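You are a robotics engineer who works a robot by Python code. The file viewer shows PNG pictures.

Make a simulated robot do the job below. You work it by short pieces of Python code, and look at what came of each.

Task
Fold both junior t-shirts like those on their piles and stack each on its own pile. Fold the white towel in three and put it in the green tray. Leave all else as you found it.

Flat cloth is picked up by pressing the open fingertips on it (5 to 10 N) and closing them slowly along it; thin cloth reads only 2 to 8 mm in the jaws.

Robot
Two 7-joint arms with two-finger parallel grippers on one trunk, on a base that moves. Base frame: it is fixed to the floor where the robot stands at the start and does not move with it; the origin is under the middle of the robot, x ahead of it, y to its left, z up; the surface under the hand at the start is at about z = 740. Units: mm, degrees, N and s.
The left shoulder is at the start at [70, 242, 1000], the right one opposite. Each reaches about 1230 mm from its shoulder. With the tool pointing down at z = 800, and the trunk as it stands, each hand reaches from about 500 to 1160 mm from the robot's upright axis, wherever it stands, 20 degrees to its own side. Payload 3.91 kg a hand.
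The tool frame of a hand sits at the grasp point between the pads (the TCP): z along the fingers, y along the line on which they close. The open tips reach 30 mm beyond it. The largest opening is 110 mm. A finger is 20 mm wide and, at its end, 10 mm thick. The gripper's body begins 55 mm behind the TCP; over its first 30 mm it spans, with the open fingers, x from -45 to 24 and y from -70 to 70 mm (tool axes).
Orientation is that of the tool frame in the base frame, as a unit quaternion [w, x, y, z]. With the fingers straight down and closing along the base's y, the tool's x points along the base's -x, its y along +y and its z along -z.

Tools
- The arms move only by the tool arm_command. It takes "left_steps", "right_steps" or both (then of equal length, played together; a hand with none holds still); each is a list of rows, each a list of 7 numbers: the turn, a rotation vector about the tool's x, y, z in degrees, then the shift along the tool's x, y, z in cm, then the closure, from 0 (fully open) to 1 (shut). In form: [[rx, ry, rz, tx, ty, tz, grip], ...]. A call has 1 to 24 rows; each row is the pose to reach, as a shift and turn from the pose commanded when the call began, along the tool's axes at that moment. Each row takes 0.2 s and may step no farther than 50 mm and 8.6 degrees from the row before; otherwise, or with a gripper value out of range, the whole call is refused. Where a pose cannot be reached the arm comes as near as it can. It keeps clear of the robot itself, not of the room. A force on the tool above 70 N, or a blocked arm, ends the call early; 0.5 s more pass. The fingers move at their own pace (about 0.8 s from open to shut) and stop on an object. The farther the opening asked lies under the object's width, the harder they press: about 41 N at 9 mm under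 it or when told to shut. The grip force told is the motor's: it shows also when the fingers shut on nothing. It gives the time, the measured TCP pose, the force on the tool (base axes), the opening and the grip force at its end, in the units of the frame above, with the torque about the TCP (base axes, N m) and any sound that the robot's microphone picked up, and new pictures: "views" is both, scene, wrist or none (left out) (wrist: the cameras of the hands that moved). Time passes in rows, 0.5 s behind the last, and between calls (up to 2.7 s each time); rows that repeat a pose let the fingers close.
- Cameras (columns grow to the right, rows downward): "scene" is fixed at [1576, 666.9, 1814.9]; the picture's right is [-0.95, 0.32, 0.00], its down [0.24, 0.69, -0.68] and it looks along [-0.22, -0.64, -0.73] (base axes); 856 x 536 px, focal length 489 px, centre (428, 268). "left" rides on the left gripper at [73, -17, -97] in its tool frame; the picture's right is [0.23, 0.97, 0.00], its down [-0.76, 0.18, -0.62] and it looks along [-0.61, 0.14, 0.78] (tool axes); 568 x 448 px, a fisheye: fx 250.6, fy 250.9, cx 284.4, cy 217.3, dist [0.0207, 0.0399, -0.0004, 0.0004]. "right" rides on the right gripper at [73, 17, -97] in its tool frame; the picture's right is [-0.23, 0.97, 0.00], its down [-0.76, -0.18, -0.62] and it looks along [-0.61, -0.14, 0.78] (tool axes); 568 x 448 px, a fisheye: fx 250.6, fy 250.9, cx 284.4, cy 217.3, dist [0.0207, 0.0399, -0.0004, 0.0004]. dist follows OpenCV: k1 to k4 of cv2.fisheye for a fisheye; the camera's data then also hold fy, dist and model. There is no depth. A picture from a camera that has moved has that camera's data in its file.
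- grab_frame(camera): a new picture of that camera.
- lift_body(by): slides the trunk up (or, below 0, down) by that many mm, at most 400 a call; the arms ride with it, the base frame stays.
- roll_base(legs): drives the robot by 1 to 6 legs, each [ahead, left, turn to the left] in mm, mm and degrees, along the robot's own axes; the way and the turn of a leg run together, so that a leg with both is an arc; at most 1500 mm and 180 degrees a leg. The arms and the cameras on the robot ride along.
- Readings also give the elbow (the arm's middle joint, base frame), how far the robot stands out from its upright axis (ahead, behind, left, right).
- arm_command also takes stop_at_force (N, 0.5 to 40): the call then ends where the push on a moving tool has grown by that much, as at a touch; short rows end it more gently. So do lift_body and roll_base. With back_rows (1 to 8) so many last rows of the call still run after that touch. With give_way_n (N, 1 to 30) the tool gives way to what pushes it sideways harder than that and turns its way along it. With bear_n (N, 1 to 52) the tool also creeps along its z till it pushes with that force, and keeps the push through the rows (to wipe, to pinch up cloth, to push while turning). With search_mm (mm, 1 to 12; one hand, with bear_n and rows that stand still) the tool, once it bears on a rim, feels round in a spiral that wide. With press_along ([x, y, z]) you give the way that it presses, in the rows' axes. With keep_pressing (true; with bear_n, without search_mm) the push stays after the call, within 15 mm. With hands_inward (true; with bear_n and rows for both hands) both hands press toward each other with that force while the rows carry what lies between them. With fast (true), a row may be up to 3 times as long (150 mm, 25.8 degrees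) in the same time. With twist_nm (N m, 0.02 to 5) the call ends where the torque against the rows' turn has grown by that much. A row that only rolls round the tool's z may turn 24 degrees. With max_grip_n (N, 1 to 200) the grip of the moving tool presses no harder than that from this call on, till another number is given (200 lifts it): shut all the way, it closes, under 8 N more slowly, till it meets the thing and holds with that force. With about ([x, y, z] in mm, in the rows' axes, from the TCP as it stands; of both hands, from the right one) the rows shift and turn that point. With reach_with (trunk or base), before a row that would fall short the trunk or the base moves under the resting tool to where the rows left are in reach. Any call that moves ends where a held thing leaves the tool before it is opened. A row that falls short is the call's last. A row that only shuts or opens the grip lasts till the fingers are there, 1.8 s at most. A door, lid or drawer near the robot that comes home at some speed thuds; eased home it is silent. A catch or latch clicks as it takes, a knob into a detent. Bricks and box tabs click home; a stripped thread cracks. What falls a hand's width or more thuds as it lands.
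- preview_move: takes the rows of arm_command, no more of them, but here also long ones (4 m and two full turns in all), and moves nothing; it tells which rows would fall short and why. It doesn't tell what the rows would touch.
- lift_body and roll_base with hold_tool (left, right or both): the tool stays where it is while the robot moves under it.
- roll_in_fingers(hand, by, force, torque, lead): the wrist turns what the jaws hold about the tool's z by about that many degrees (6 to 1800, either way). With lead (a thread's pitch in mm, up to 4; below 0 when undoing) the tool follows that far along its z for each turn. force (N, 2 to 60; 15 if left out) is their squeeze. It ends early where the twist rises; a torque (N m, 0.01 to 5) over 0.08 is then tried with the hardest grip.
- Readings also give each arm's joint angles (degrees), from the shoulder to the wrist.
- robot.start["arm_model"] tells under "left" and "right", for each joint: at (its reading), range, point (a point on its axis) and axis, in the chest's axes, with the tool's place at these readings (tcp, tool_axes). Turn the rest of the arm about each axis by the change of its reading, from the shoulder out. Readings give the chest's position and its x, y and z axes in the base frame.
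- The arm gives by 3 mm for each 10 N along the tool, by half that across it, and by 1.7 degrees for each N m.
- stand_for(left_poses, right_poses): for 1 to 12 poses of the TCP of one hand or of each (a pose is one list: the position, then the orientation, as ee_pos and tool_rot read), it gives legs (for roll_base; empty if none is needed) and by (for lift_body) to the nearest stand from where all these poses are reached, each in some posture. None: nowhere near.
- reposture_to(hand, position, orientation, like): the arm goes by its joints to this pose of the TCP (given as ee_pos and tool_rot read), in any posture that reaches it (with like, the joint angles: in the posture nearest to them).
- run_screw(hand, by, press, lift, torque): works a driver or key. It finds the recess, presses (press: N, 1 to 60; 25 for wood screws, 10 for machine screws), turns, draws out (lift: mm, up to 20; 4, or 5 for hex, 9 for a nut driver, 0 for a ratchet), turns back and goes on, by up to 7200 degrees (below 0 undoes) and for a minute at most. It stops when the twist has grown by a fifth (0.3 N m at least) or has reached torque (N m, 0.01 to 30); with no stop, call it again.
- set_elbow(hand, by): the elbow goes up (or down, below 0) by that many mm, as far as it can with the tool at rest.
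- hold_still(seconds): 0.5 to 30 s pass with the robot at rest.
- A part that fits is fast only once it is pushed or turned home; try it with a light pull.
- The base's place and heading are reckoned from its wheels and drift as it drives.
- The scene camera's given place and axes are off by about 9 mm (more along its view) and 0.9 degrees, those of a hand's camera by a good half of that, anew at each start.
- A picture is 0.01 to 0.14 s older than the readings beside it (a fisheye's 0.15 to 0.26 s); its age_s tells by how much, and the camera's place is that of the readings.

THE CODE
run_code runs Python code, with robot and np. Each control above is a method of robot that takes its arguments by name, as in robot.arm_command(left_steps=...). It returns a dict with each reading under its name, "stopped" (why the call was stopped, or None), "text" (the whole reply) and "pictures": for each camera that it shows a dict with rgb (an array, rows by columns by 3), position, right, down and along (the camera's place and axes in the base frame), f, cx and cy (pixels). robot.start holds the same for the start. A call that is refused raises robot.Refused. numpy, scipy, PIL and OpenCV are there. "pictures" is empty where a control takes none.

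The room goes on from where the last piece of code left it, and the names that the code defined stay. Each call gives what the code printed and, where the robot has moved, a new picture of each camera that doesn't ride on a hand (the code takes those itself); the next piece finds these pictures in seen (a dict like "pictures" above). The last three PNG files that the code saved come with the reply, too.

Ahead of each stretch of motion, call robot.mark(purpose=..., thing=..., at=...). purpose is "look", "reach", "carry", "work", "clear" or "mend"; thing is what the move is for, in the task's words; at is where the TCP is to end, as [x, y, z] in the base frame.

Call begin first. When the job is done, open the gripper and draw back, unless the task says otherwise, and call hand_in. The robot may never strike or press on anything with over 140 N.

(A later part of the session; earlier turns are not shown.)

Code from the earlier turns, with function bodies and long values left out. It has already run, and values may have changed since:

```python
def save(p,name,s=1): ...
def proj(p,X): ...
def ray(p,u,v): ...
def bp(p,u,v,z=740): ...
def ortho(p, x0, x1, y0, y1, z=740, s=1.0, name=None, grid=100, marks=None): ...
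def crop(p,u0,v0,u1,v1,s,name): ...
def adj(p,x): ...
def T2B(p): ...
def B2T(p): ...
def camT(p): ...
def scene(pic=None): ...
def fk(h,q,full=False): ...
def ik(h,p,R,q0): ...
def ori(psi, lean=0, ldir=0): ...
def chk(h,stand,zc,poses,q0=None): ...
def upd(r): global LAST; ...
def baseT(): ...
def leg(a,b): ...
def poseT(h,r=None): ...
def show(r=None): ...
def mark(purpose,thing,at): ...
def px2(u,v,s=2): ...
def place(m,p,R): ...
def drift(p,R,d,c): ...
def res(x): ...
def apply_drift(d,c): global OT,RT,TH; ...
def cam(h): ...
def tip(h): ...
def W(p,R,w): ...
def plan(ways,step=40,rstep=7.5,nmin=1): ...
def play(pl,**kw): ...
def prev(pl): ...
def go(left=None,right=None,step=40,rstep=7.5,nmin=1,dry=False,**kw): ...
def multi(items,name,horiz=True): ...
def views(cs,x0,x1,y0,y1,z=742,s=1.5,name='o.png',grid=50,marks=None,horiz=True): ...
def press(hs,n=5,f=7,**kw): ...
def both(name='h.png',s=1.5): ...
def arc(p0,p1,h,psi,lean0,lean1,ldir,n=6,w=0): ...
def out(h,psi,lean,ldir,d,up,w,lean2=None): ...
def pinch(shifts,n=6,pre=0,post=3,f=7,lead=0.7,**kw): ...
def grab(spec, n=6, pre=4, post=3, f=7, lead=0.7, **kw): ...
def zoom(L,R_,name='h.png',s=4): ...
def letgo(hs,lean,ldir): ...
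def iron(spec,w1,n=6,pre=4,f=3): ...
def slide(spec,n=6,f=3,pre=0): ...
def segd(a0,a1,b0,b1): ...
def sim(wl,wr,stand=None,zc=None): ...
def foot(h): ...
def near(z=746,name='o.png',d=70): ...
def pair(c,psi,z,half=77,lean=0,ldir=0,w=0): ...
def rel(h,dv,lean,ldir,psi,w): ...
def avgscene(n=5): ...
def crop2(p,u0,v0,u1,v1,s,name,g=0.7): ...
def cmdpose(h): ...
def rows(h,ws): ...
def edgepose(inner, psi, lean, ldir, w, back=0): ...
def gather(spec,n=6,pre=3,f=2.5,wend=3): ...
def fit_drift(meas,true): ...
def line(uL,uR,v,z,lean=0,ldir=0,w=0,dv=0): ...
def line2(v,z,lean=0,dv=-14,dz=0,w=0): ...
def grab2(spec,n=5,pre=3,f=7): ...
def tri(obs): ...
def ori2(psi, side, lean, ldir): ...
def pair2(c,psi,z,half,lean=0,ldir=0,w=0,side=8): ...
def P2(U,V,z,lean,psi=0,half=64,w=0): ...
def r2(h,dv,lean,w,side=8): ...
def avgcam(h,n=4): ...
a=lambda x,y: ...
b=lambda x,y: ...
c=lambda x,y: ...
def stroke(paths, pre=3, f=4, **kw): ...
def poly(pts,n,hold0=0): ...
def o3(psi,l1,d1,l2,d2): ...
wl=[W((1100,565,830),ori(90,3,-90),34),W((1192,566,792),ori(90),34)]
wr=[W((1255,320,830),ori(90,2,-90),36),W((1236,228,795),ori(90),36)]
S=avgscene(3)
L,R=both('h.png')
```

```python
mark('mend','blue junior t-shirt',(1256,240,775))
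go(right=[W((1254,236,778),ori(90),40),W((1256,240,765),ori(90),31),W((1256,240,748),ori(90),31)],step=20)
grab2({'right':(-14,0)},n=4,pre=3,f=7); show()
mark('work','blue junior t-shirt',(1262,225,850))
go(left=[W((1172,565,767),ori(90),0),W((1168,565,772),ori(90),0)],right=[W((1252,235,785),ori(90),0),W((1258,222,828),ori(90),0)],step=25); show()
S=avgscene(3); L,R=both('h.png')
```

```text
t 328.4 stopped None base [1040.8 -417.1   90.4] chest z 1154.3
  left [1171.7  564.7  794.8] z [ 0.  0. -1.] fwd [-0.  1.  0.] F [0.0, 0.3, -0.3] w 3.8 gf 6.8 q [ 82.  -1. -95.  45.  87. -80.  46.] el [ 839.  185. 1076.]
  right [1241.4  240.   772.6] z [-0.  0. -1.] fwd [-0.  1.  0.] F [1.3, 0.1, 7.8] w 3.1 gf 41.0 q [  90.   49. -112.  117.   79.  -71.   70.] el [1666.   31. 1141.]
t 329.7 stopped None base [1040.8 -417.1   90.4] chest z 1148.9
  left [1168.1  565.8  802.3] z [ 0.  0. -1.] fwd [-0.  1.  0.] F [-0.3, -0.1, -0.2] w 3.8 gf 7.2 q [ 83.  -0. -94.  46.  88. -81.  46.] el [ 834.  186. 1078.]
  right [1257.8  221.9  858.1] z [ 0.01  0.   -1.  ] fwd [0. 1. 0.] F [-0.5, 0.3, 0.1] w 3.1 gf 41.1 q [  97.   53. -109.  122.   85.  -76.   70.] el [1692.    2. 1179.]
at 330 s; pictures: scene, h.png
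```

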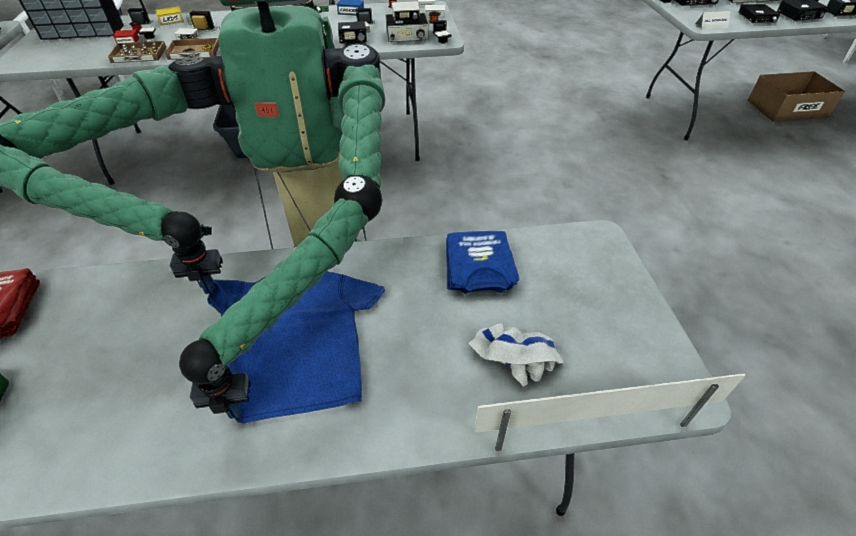

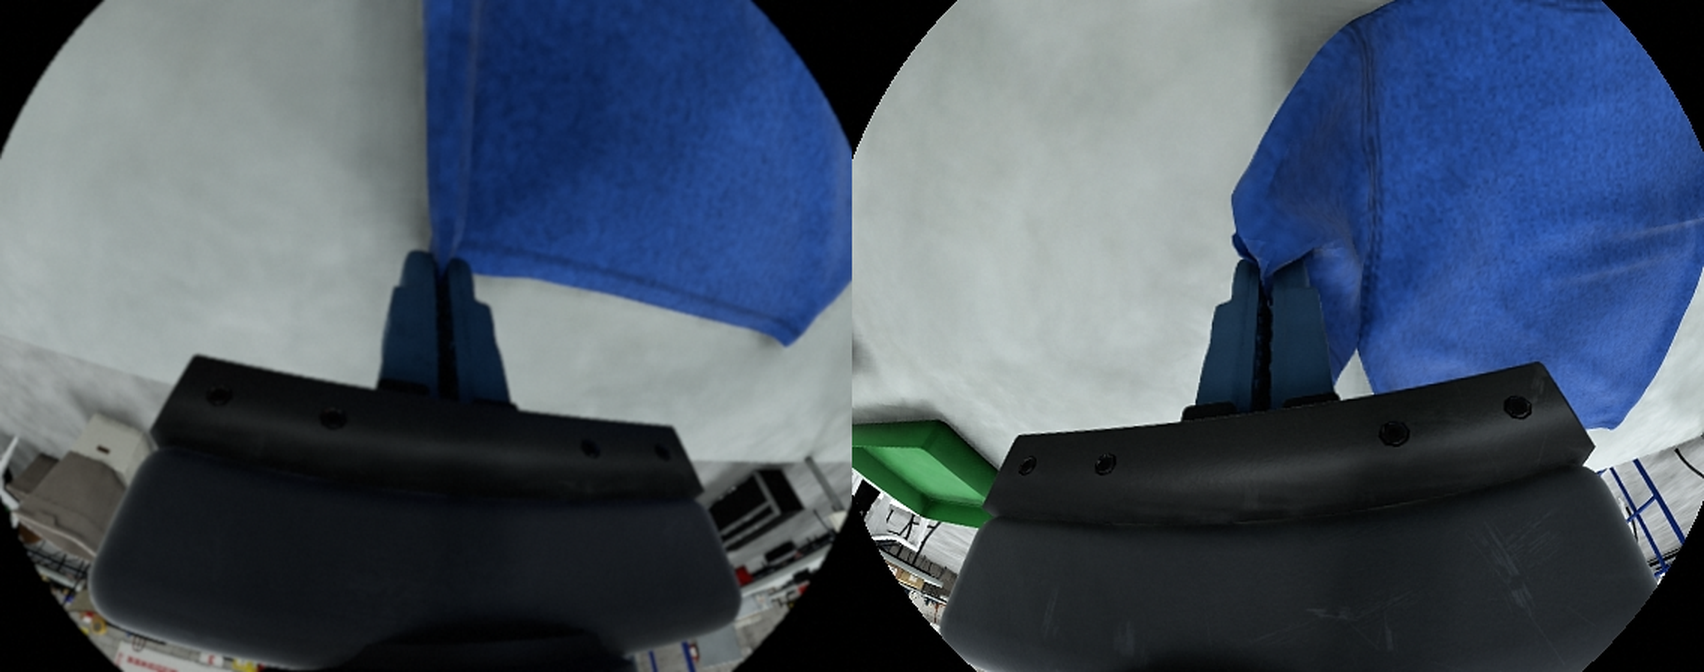

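```python
S=avgscene(6); R=avgcam('right',3); L=avgcam('left',3)
views([S,R,L],780,1320,50,620,z=745,s=1.1,name='o.png')
```

```text
at 330 s; pictures: o.png
```

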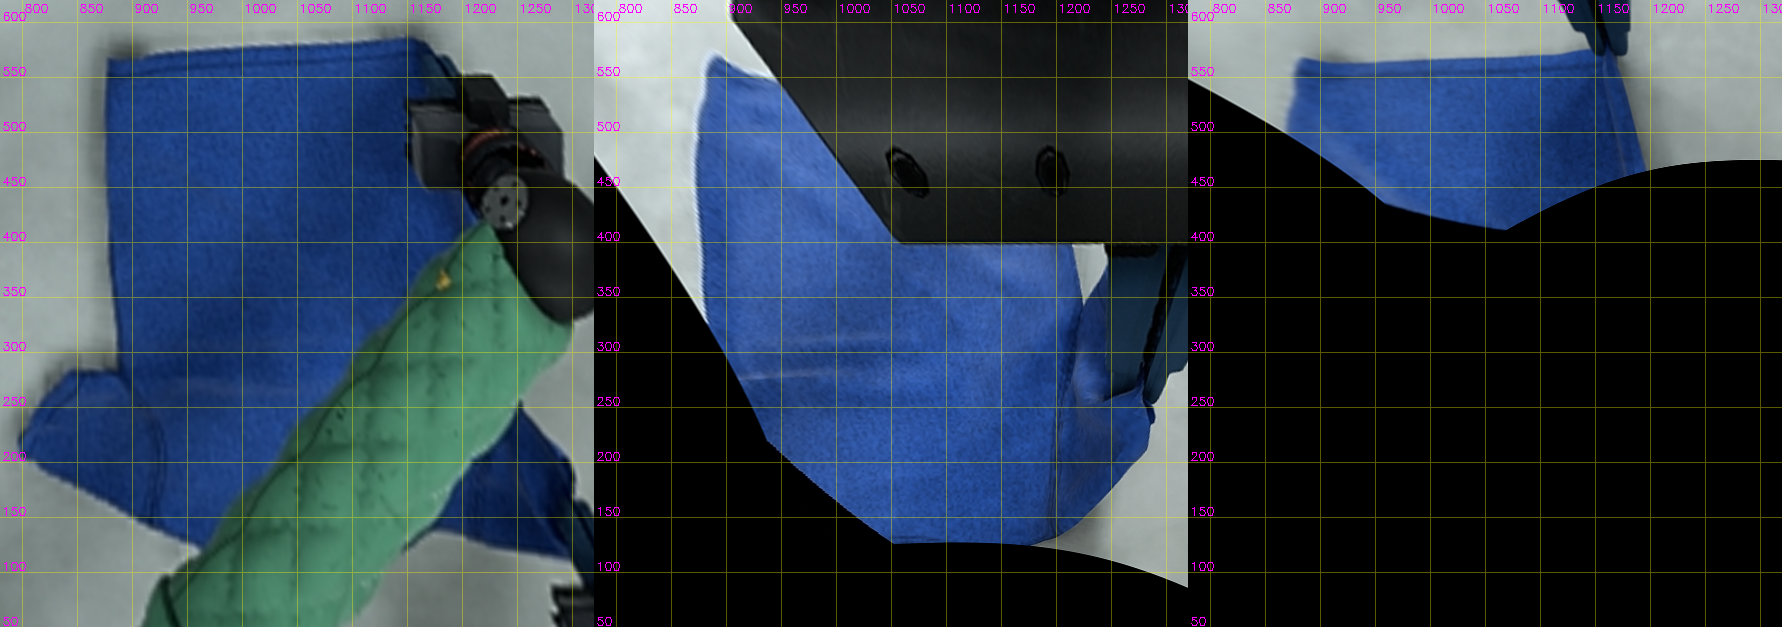

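```python
mark('work','blue junior t-shirt',(1014,230,790))
wl=[W((1156,565,781),ori(92,5,182),0),W((1140,565,786),ori(92,12,182),0),W((1120,564,782),ori(92,22,182),0),W((1103,564,771),ori(92,32,182),0),W((1092,563,760),ori(92,38,182),0)]
wr=[W((1215,224,848),ori(90,3,180),0),W((1157,226,862),ori(91,6,180),0),W((1092,228,845),ori(92,10,180),0),W((1042,229,800),ori(92,15,180),0),W((1014,230,763),ori(92,18,180),0)]
sim(wl,wr)
go(left=wl,right=wr,step=28); show()
S=avgscene(4); L,R=both('h.png'); views([S,R,L],780,1320,50,620,z=748,s=1.1,name='o.png')
```

```text
l [1156.  565.  781.] e0 q[ 81   2 -92  46  89 -79  46] elz1070 r [1215.  224.  848.] e0 q[  97   48 -109  121   87  -79   73] elz1189 gap 274
 l [1140.  565.  786.] e0 q[ 80   6 -89  51  91 -75  45] elz1060 r [1157.  226.  862.] e0 q[  98   40 -108  119   88  -82   77] elz1202 gap 254
 l [1120.  564.  782.] e0 q[ 77  11 -85  55  95 -70  42] elz1036 r [1092.  228.  845.] e0 q[  97   31 -108  115   88  -84   82] elz1199 gap 229
 l [1103.  564.  771.] e0 q[ 73  15 -80  57  99 -65  36] elz1004 r [1042.  229.  800.] e0 q[  94   22 -111  109   87  -86   85] elz1178 gap 199
 l [1092.  563.  760.] e0 q[ 70  17 -77  58 102 -63  32] elz981 r [1014.  230.  763.] e0 q[  92   17 -112  105   86  -87   87] elz1156 gap 180
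t 333.4 stopped None base [1040.7 -417.2   90.4] chest z 1151.8
  left [1073.2  562.3  782.4] z [ 0.62  0.02 -0.79] fwd [-0.03  1.   -0.  ] F [0.2, 0.1, -0.4] w 3.8 gf 6.3 q [ 71.  18. -77.  61. 102. -62.  34.] el [659. 148. 986.]
  right [1004.8  230.6  792. ] z [ 0.31  0.   -0.95] fwd [-0.03  1.   -0.01] F [-0.6, 0.1, 0.2] w 3.1 gf 41.0 q [  92.   18. -112.  107.   85.  -87.   88.] el [1412.  176. 1161.]
at 334 s; pictures: scene, h.png, o.png
```

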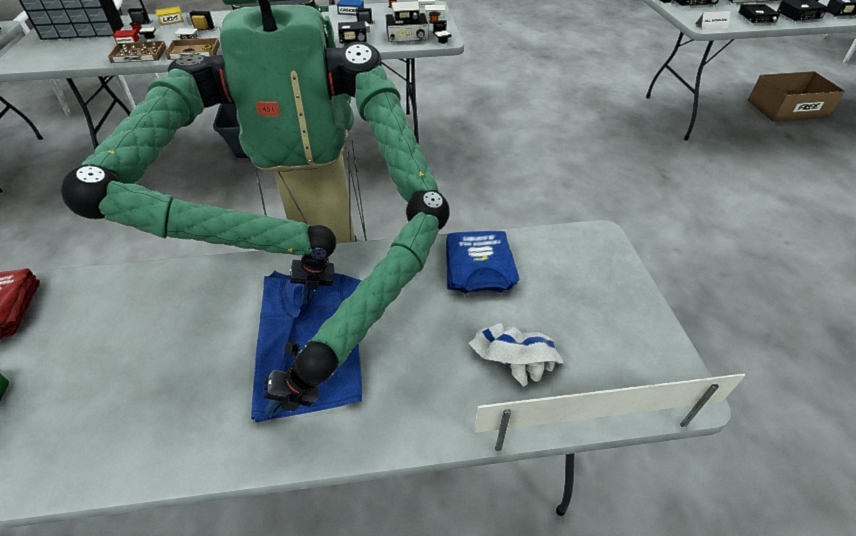

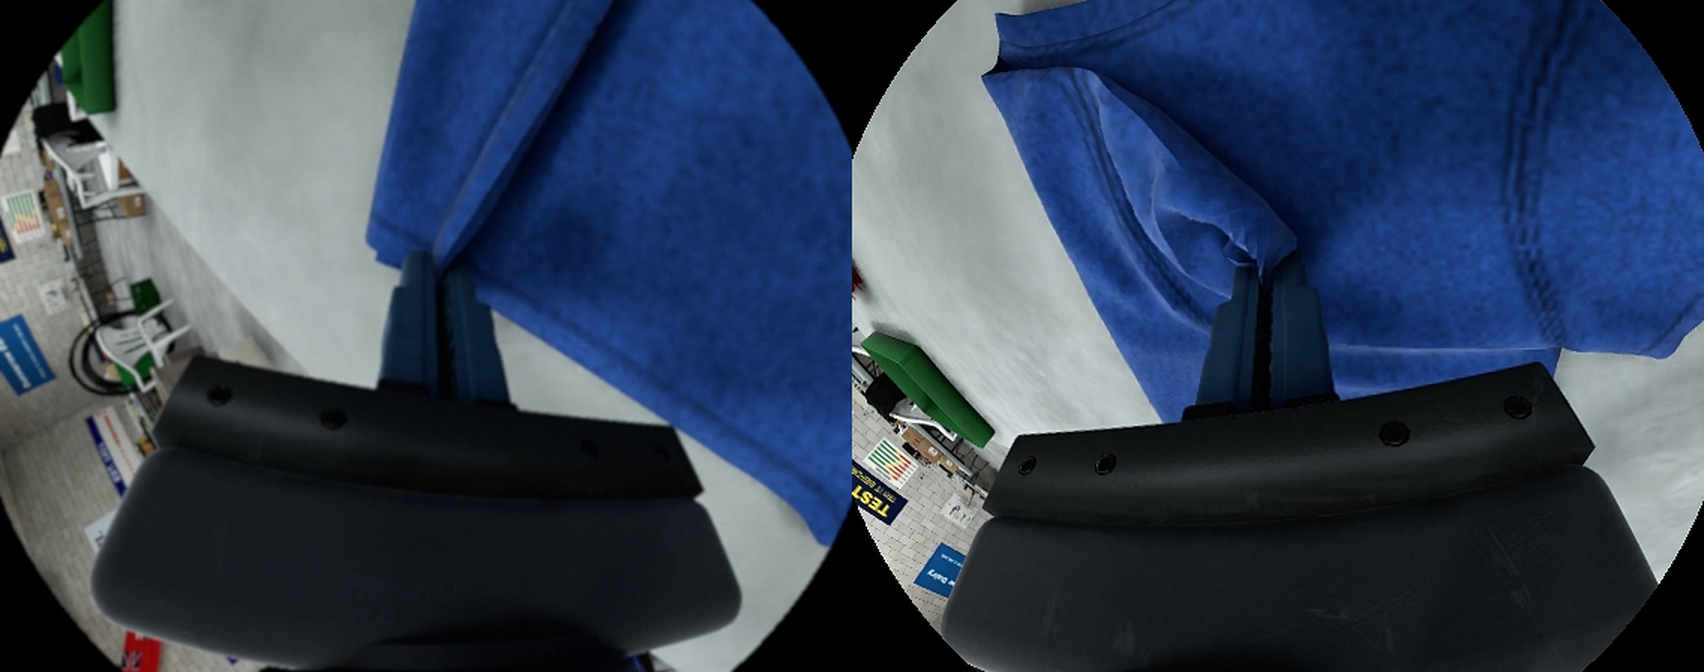

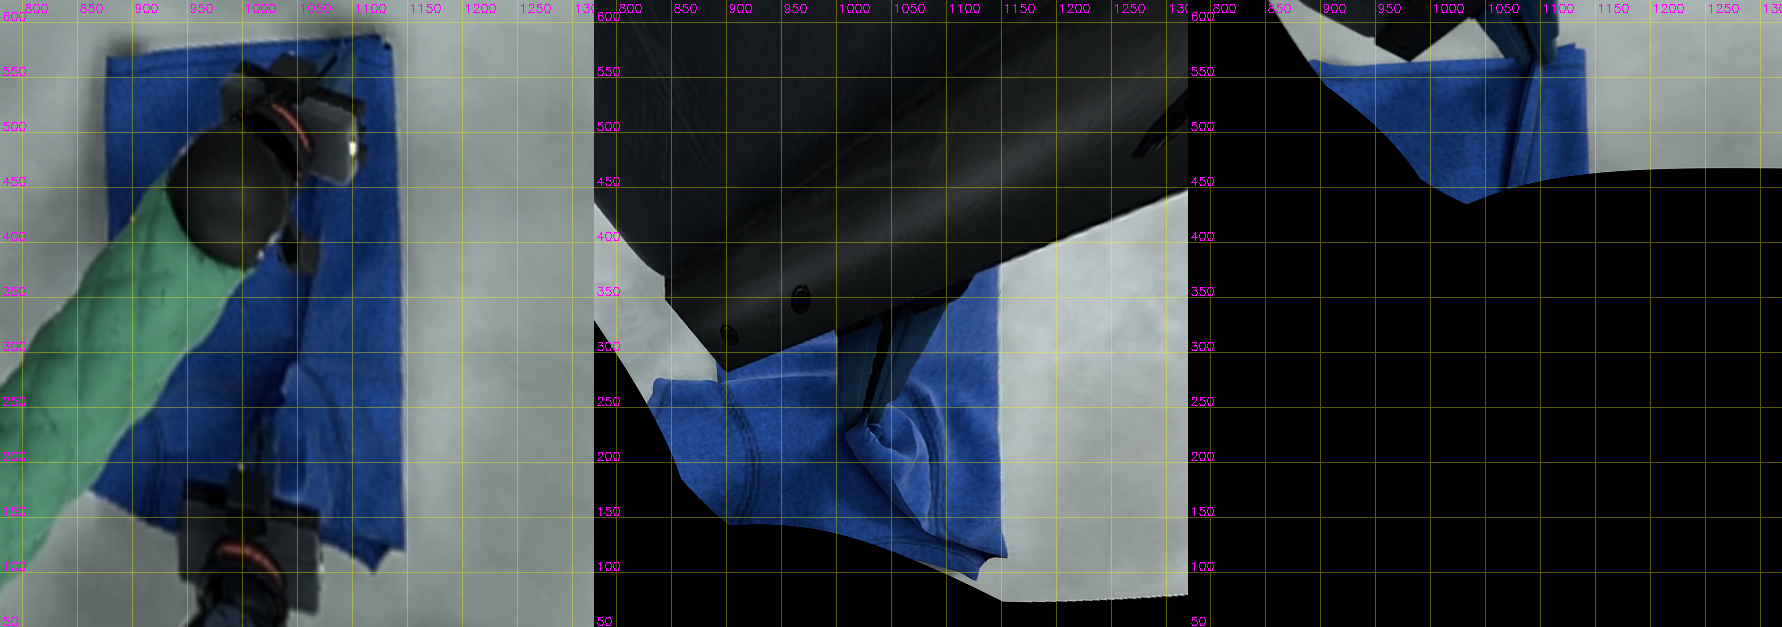

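```python
mark('clear','blue junior t-shirt',(812,222,825))
wl=[W((1091,563,758),ori(92,38,182),10),W((1084,563,761),ori(92,38,182),20),W((1062,563,775),ori(92,36,182),24),W((1000,550,830),ori(92,22,182),28),W((830,460,850),ori(90,6,182),32),W((790,310,835),ori(88),34),W((808,224,795),ori(85),34)]
wr=[W((1020,230,762),ori(92,18,180),10),W((1020,230,765),ori(92,18,180),20),W((1016,230,790),ori(92,14,180),26),W((1040,260,840),ori(92,5,180),30),W((1060,400,850),ori(92),33),W((980,520,835),ori(92),33),W((890,550,792),ori(92),33)]
sim(wl,wr); go(left=wl,right=wr,step=38,dry=True)
```

```text
l [1091.  563.  758.] e0 q[ 70  17 -77  58 102 -62  32] elz983 r [1020.  230.  762.] e0 q[  91   18 -112  106   85  -87   87] elz1156 gap 185
 l [1084.  563.  761.] e0 q[ 70  18 -77  58 102 -63  32] elz984 r [1020.  230.  765.] e0 q[  92   18 -112  106   85  -87   86] elz1158 gap 190
 l [1062.  563.  775.] e0 q[ 71  19 -78  60 102 -64  33] elz996 r [1016.  230.  790.] e0 q[  92   20 -110  107   86  -85   86] elz1167 gap 213
 l [1000.  550.  830.] e0 q[ 78  23 -83  66  96 -73  41] elz1058 r [1040.  260.  840.] e0 q[  94   27 -106  109   89  -81   80] elz1181 gap 258
 l [830. 460. 850.] e0 q[ 83  40 -89  86  89 -82  45] elz1102 r [1060.  400.  850.] e0 q[  92   26 -103   91   92  -79   63] elz1167 gap 260
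 l [790. 310. 835.] e0 q[ 82  52 -92 109  83 -84  55] elz1107 r [980. 520. 835.] e0 q[  89   11 -101   64   94  -80   51] elz1140 gap 283
 l [808. 224. 795.] e0 q[ 79  55 -94 119  79 -82  60] elz1090 r [890. 550. 792.] e0 q[  85   -2 -101   45   94  -79   45] elz1103 gap 284
16 rows; every row is in reach
at 334 s; pictures: scene
```

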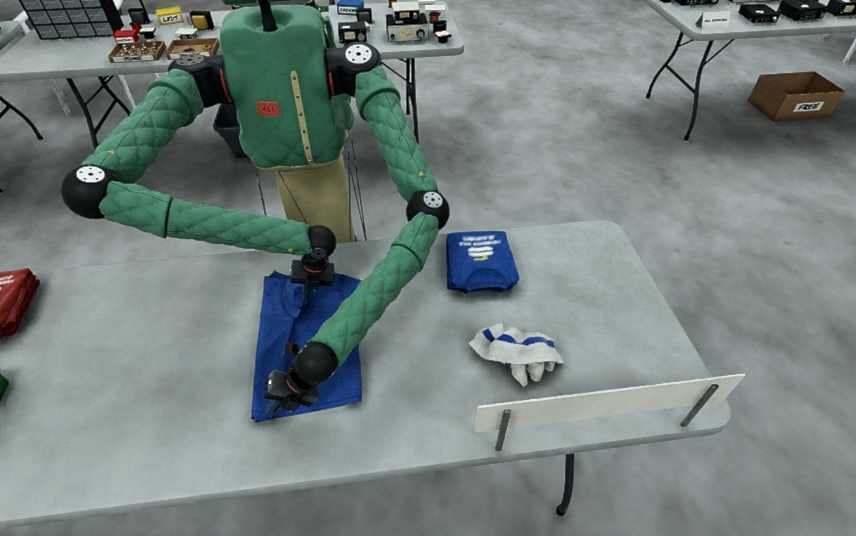

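```python
go(left=wl[:5],right=wr[:5],step=38)
S1=scene(); R1=cam('right')
go(left=wl[5:],right=wr[5:],step=38); show()
S=avgscene(3); L,R=both('h.png')
views([S1,R1,S],760,1220,50,620,z=748,s=1.25,name='a.png')
multi([((L,740,940,120,320),dict(z=746,s=4,grid=20,marks=foot('left'))),((R,800,1000,450,650),dict(z=746,s=4,grid=20,marks=foot('right')))],'o.png')
```

```text
t 337.8 stopped None base [1040.8 -417.1   90.3] chest z 1151.1
  left [808.1 223.2 825.3] z [-0.    0.01 -1.  ] fwd [0.09 1.   0.01] F [0.2, 0.2, -0.3] w 33.2 gf 0.1 q [ 82.  55. -95. 121.  78. -82.  62.] el [ 373.  -14. 1099.]
  right [889.8 550.4 821.7] z [ 0.   -0.01 -1.  ] fwd [-0.03  1.   -0.01] F [-0.4, 0.0, 0.4] w 32.2 gf 0.0 q [  87.   -0. -101.   48.   95.  -79.   47.] el [1239.  190. 1112.]
at 338 s; pictures: scene, h.png, a.png, o.png
```

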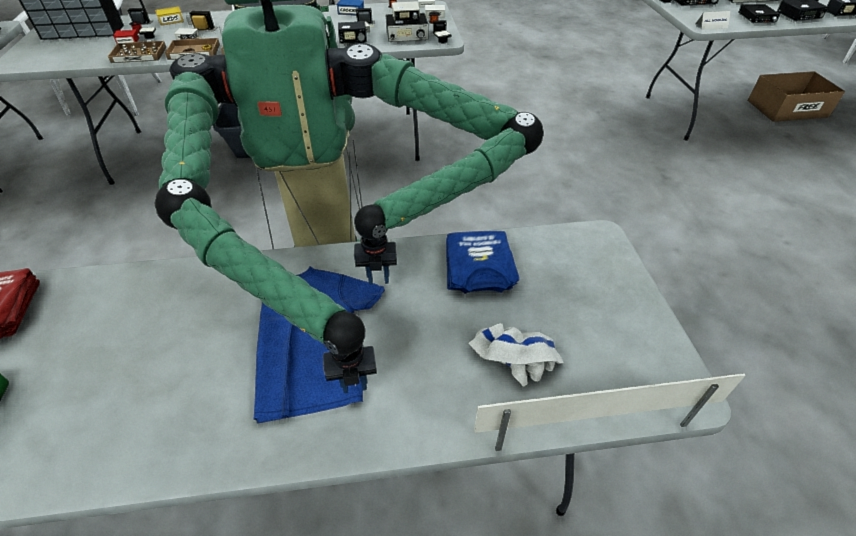

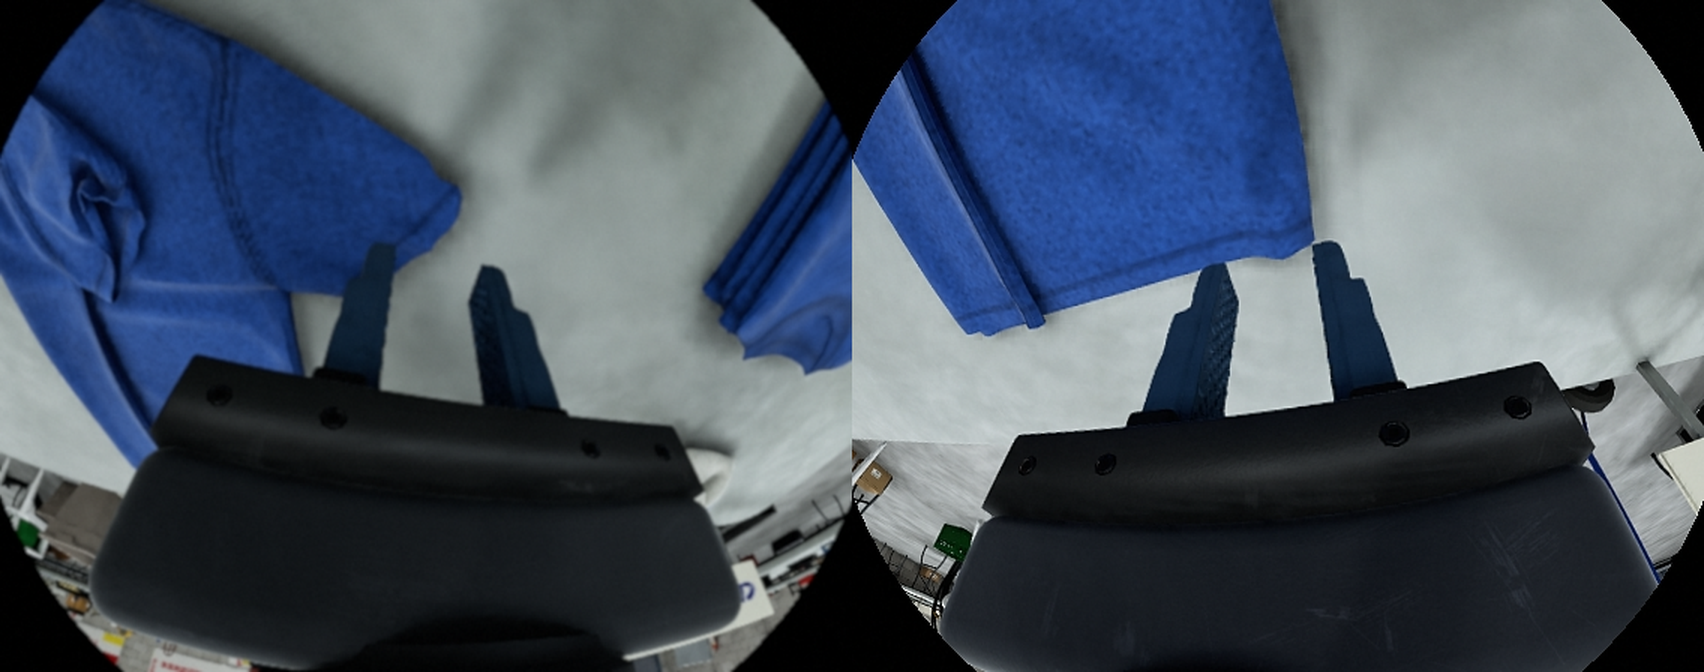

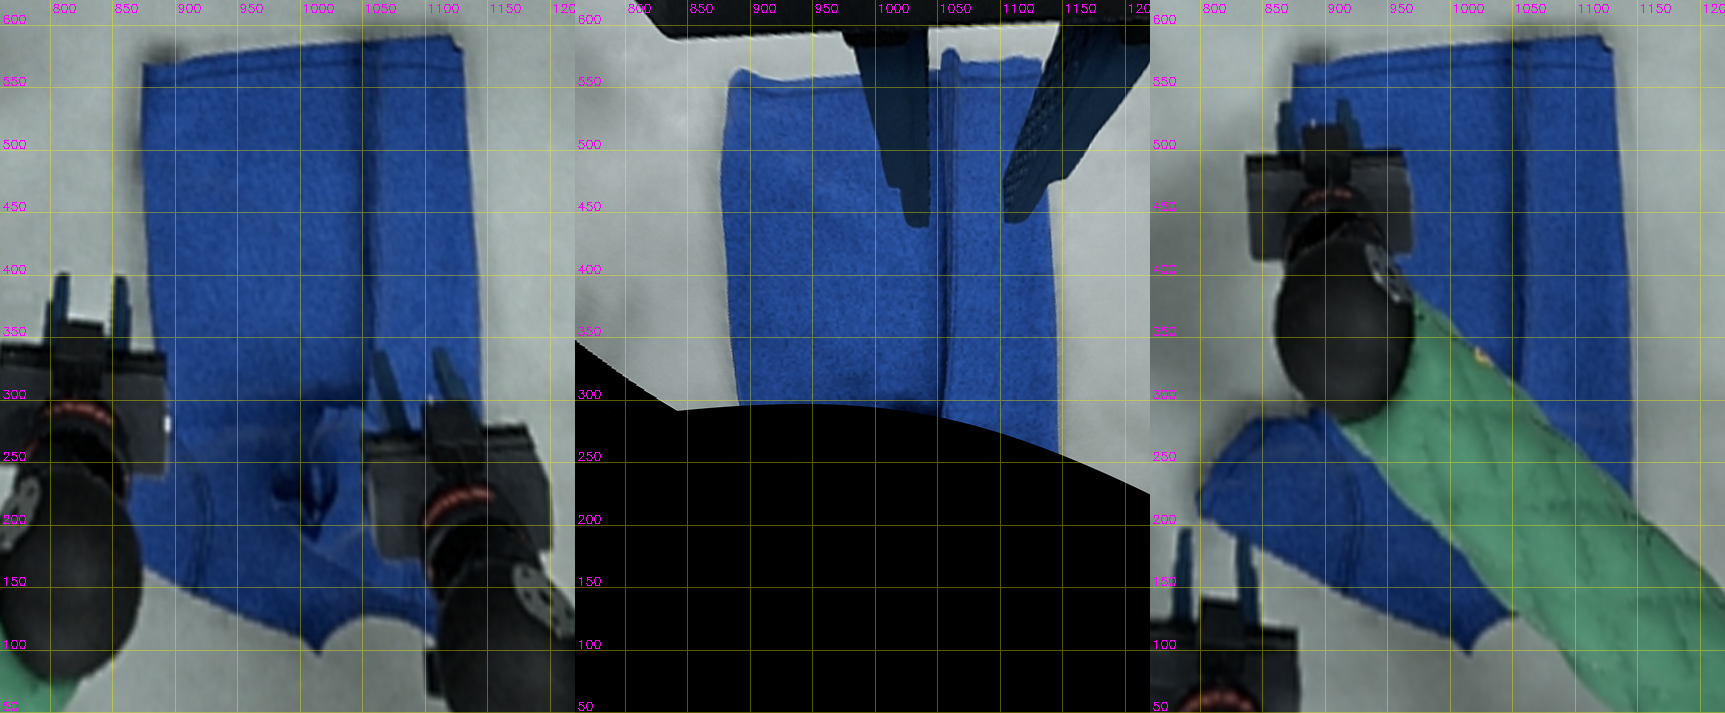

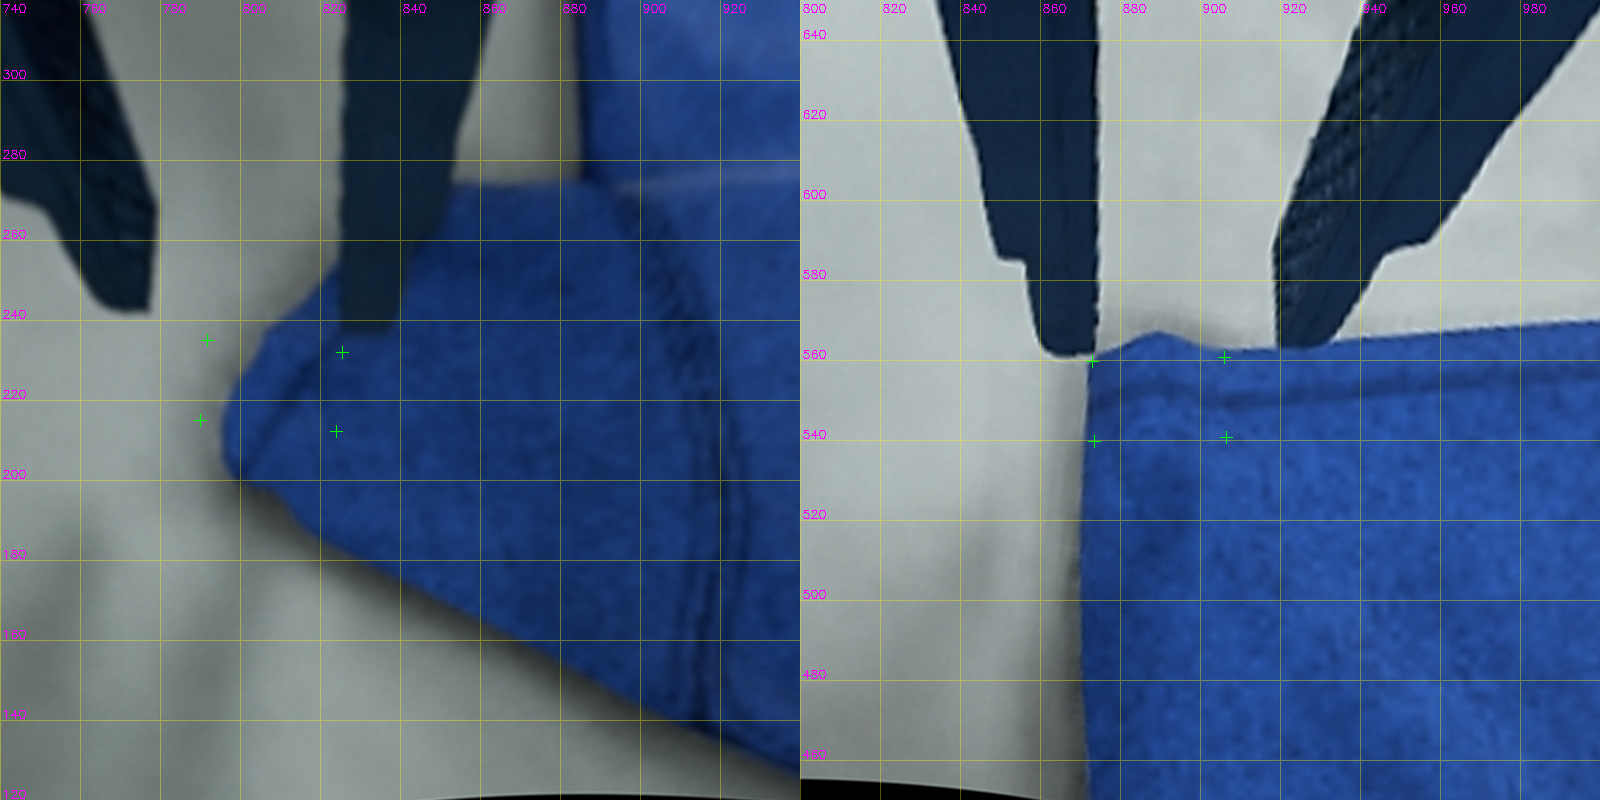

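```python
mark('reach','blue junior t-shirt',(810,218,777))
go(left=[W((810,218,765),ori(88),33),W((810,218,748),ori(88),33)],right=[W((885,547,765),ori(92),33),W((885,547,748),ori(92),33)],step=30)
grab2({'left':(15,0),'right':(15,0)},n=4,pre=3,f=7); show()
mark('work','blue junior t-shirt',(1090,231,795))
wl=[W((832,218,775),ori(89),0),W((862,220,815),ori(90),0),W((910,222,848),ori(91,3,0),0),W((964,225,860),ori(92,6,0),0),W((1022,228,845),ori(93,10,0),0),W((1068,230,803),ori(93,15,0),0),W((1092,231,768),ori(93,18,0),0)]
wr=[W((903,547,757),ori(92),0),W((912,548,770),ori(92,3,3),0),W((928,548,781),ori(92,7,3),0),W((945,549,786),ori(93,13,3),0),W((963,550,782),ori(93,22,3),0),W((979,550,771),ori(93,32,3),0),W((989,551,760),ori(93,38,3),0)]
sim(wl,wr)
go(left=wl,right=wr,step=30); show()
S=avgscene(4); L,R=both('h.png'); views([S,L,R],850,1250,50,620,z=748,s=1.4,name='o.png')
```

```text
t 340.8 stopped None base [1040.8 -417.1   90.4] chest z 1151.1
  left [824.2 218.1 772. ] z [ 0. -0. -1.] fwd [ 0.03  1.   -0.  ] F [-1.3, 0.9, 6.9] w 2.8 gf 40.7 q [ 77.  53. -96. 120.  75. -80.  66.] el [ 385.   -5. 1068.]
  right [898.8 547.3 772.9] z [ 0.    0.01 -1.  ] fwd [-0.03  1.    0.01] F [-1.8, 0.0, 6.0] w 3.5 gf 27.0 q [  83.   -0. -101.   48.   92.  -77.   47.] el [1243.  187. 1081.]
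 l [832. 218. 775.] e0 q[ 78  52 -95 119  77 -81  67] elz1080 r [903. 547. 757.] e0 q[  83   -1 -101   46   93  -78   45] elz1082 gap 278
 l [862. 220. 815.] e0 q[ 81  50 -93 120  80 -84  71] elz1093 r [912. 548. 770.] e0 q[ 83   2 -99  49  94 -77  45] elz1087 gap 271
 l [910. 222. 848.] e0 q[ 83  44 -93 119  82 -89  77] elz1107 r [928. 548. 781.] e0 q[ 83   5 -97  52  95 -75  45] elz1088 gap 251
 l [964. 225. 860.] e0 q[ 85  37 -93 117  83 -92  82] elz1114 r [945. 549. 786.] e0 q[ 82   9 -95  56  97 -72  42] elz1080 gap 231
 l [1022.  228.  845.] e0 q[ 85  28 -95 112  82 -95  87] elz1108 r [963. 550. 782.] e0 q[ 79  14 -90  58 100 -68  38] elz1057 gap 207
 l [1068.  230.  803.] e0 q[ 83  21 -98 107  80 -97  90] elz1090 r [979. 550. 771.] e0 q[ 75  17 -85  59 105 -64  32] elz1024 gap 181
 l [1092.  231.  768.] e0 q[  82   17 -100  103   79  -98   90] elz1073 r [989. 551. 760.] e0 q[ 72  19 -82  59 108 -63  27] elz1001 gap 164
t 344.5 stopped None base [1040.8 -417.1   90.4] chest z 1151.2
  left [1103.5  230.2  794.5] z [-0.31 -0.   -0.95] fwd [-0.05  1.    0.01] F [-0.1, 0.3, -0.5] w 2.8 gf 41.1 q [  82.   17. -100.  104.   79.  -99.   92.] el [ 672.  173. 1073.]
  right [1009.7  552.3  781.6] z [-0.62 -0.04 -0.79] fwd [-0.05  1.   -0.  ] F [-0.4, -0.4, 0.0] w 3.5 gf 25.6 q [ 73.  19. -82.  61. 108. -63.  28.] el [1426.  151. 1002.]
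at 345 s; pictures: scene, h.png, o.png
```

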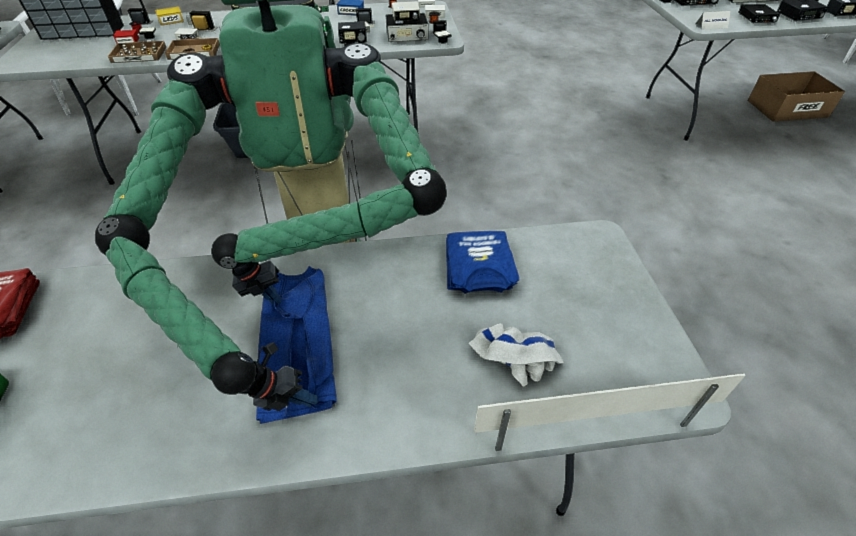

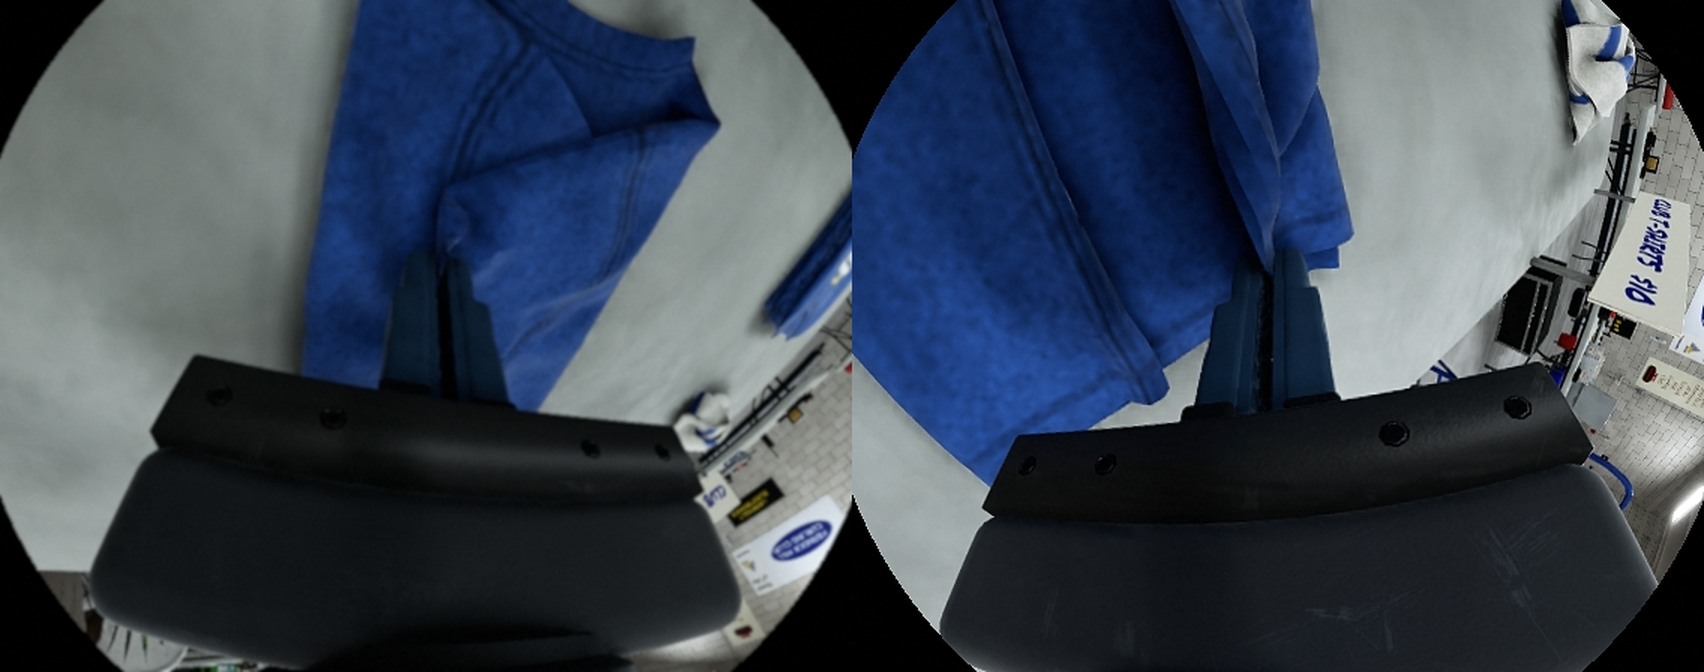

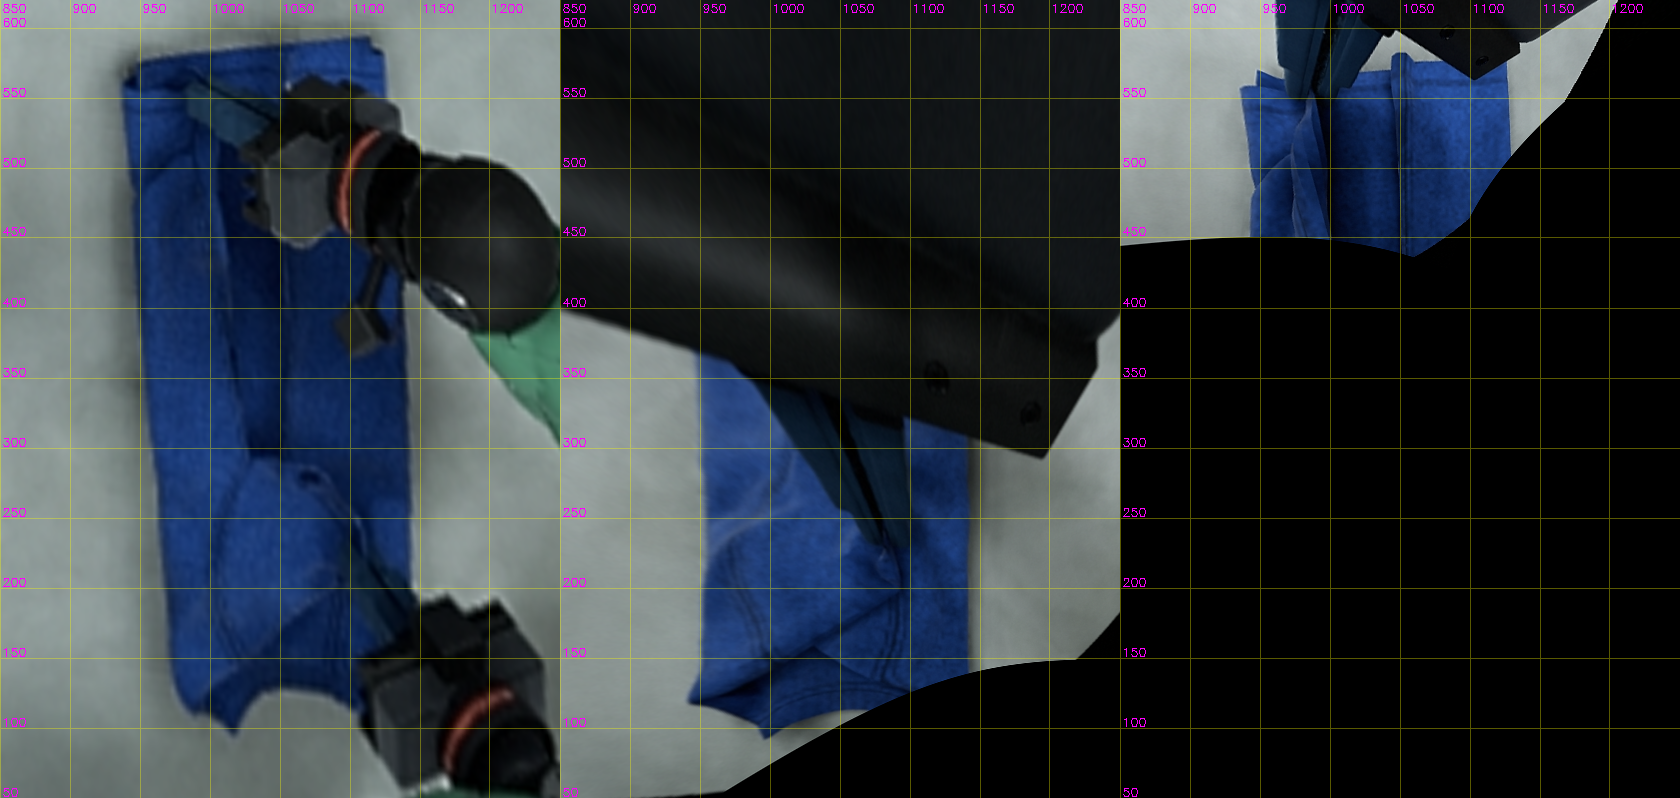

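```python
mark('clear','blue junior t-shirt',(962,562,825))
wl=[W((1095,231,765),ori(93,18,0),10),W((1099,231,768),ori(93,18,0),20),W((1106,231,790),ori(92,15,0),26),W((1080,240,840),ori(82,6,0),30),W((975,330,855),ori(55),33),W((945,460,840),ori2(25,2,0,0),34),W((961,562,797),ori2(3,5,0,0),34)]
wr=[W((992,551,758),ori(93,38,3),10),W((999,551,761),ori(93,38,3),20),W((1021,552,775),ori(93,36,3),24),W((1075,555,825),ori(102,24,3),28),W((1130,560,845),ori(128,12,3),32),W((1130,568,830),ori2(158,5,0,0),34),W((1103,572,797),ori2(183,5,0,0),34)]
sim(wl,wr)
go(left=wl[:4],right=wr[:4],step=38)
go(left=wl[4:],right=wr[4:],step=38); show()
S=avgscene(3); L,R=both('h.png')
views([S,L,R],850,1250,50,620,z=748,s=1.4,name='a.png')
multi([((L,880,1080,460,660),dict(z=748,s=4,grid=20,marks=foot('left'))),((R,980,1180,460,660),dict(z=748,s=4,grid=20,marks=foot('right')))],'o.png')
```

```text
l [1095.  231.  765.] e0 q[  81   17 -100  103   78  -98   90] elz1070 r [992. 551. 758.] e0 q[ 72  19 -82  59 108 -63  27] elz998 gap 163
 l [1099.  231.  768.] e0 q[  81   16 -100  103   79  -98   90] elz1071 r [999. 551. 761.] e0 q[ 72  19 -81  59 108 -63  27] elz999 gap 164
 l [1106.  231.  790.] e0 q[ 82  17 -98 104  80 -97  89] elz1078 r [1021.  552.  775.] e0 q[ 73  21 -82  61 107 -64  28] elz1012 gap 181
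 l [1080.  240.  840.] e0 q[ 83  24 -93 108  82 -92  77] elz1095 r [1075.  555.  825.] e0 q[ 80  24 -86  64 102 -72  25] elz1068 gap 240
 l [975. 330. 855.] e0 q[ 84  34 -91 103  84 -87  34] elz1105 r [1130.  560.  845.] e0 q[ 84  25 -90  65  96 -78   1] elz1103 gap 299
 l [945. 460. 840.] e0 q[ 83  30 -91  84  86 -84 -11] elz1100 r [1130.  568.  830.] e0 q[ 85  22 -94  64  91 -79 -26] elz1110 gap 234
 l [961. 562. 797.] e0 q[ 81  20 -89  62  88 -80 -46] elz1074 r [1103.  572.  797.] e0 q[ 83  19 -94  59  92 -79 -53] elz1090 gap 181
t 349.8 stopped None base [1040.8 -417.1   90.4] chest z 1150.9
  left [959.4 562.9 826.3] z [ 0.09  0.   -1.  ] fwd [0.99 0.06 0.09] F [0.0, 0.5, -0.3] w 33.9 gf 0.0 q [ 82.  22. -90.  65.  87. -80. -44.] el [ 630.  161. 1080.]
  right [1105.1  572.3  826.1] z [-0.09 -0.01 -1.  ] fwd [-0.99 -0.05  0.09] F [-0.5, -0.3, -0.2] w 33.2 gf 0.1 q [ 84.  20. -93.  62.  91. -79. -51.] el [1427.  170. 1095.]
at 350 s; pictures: scene, h.png, a.png, o.png
```

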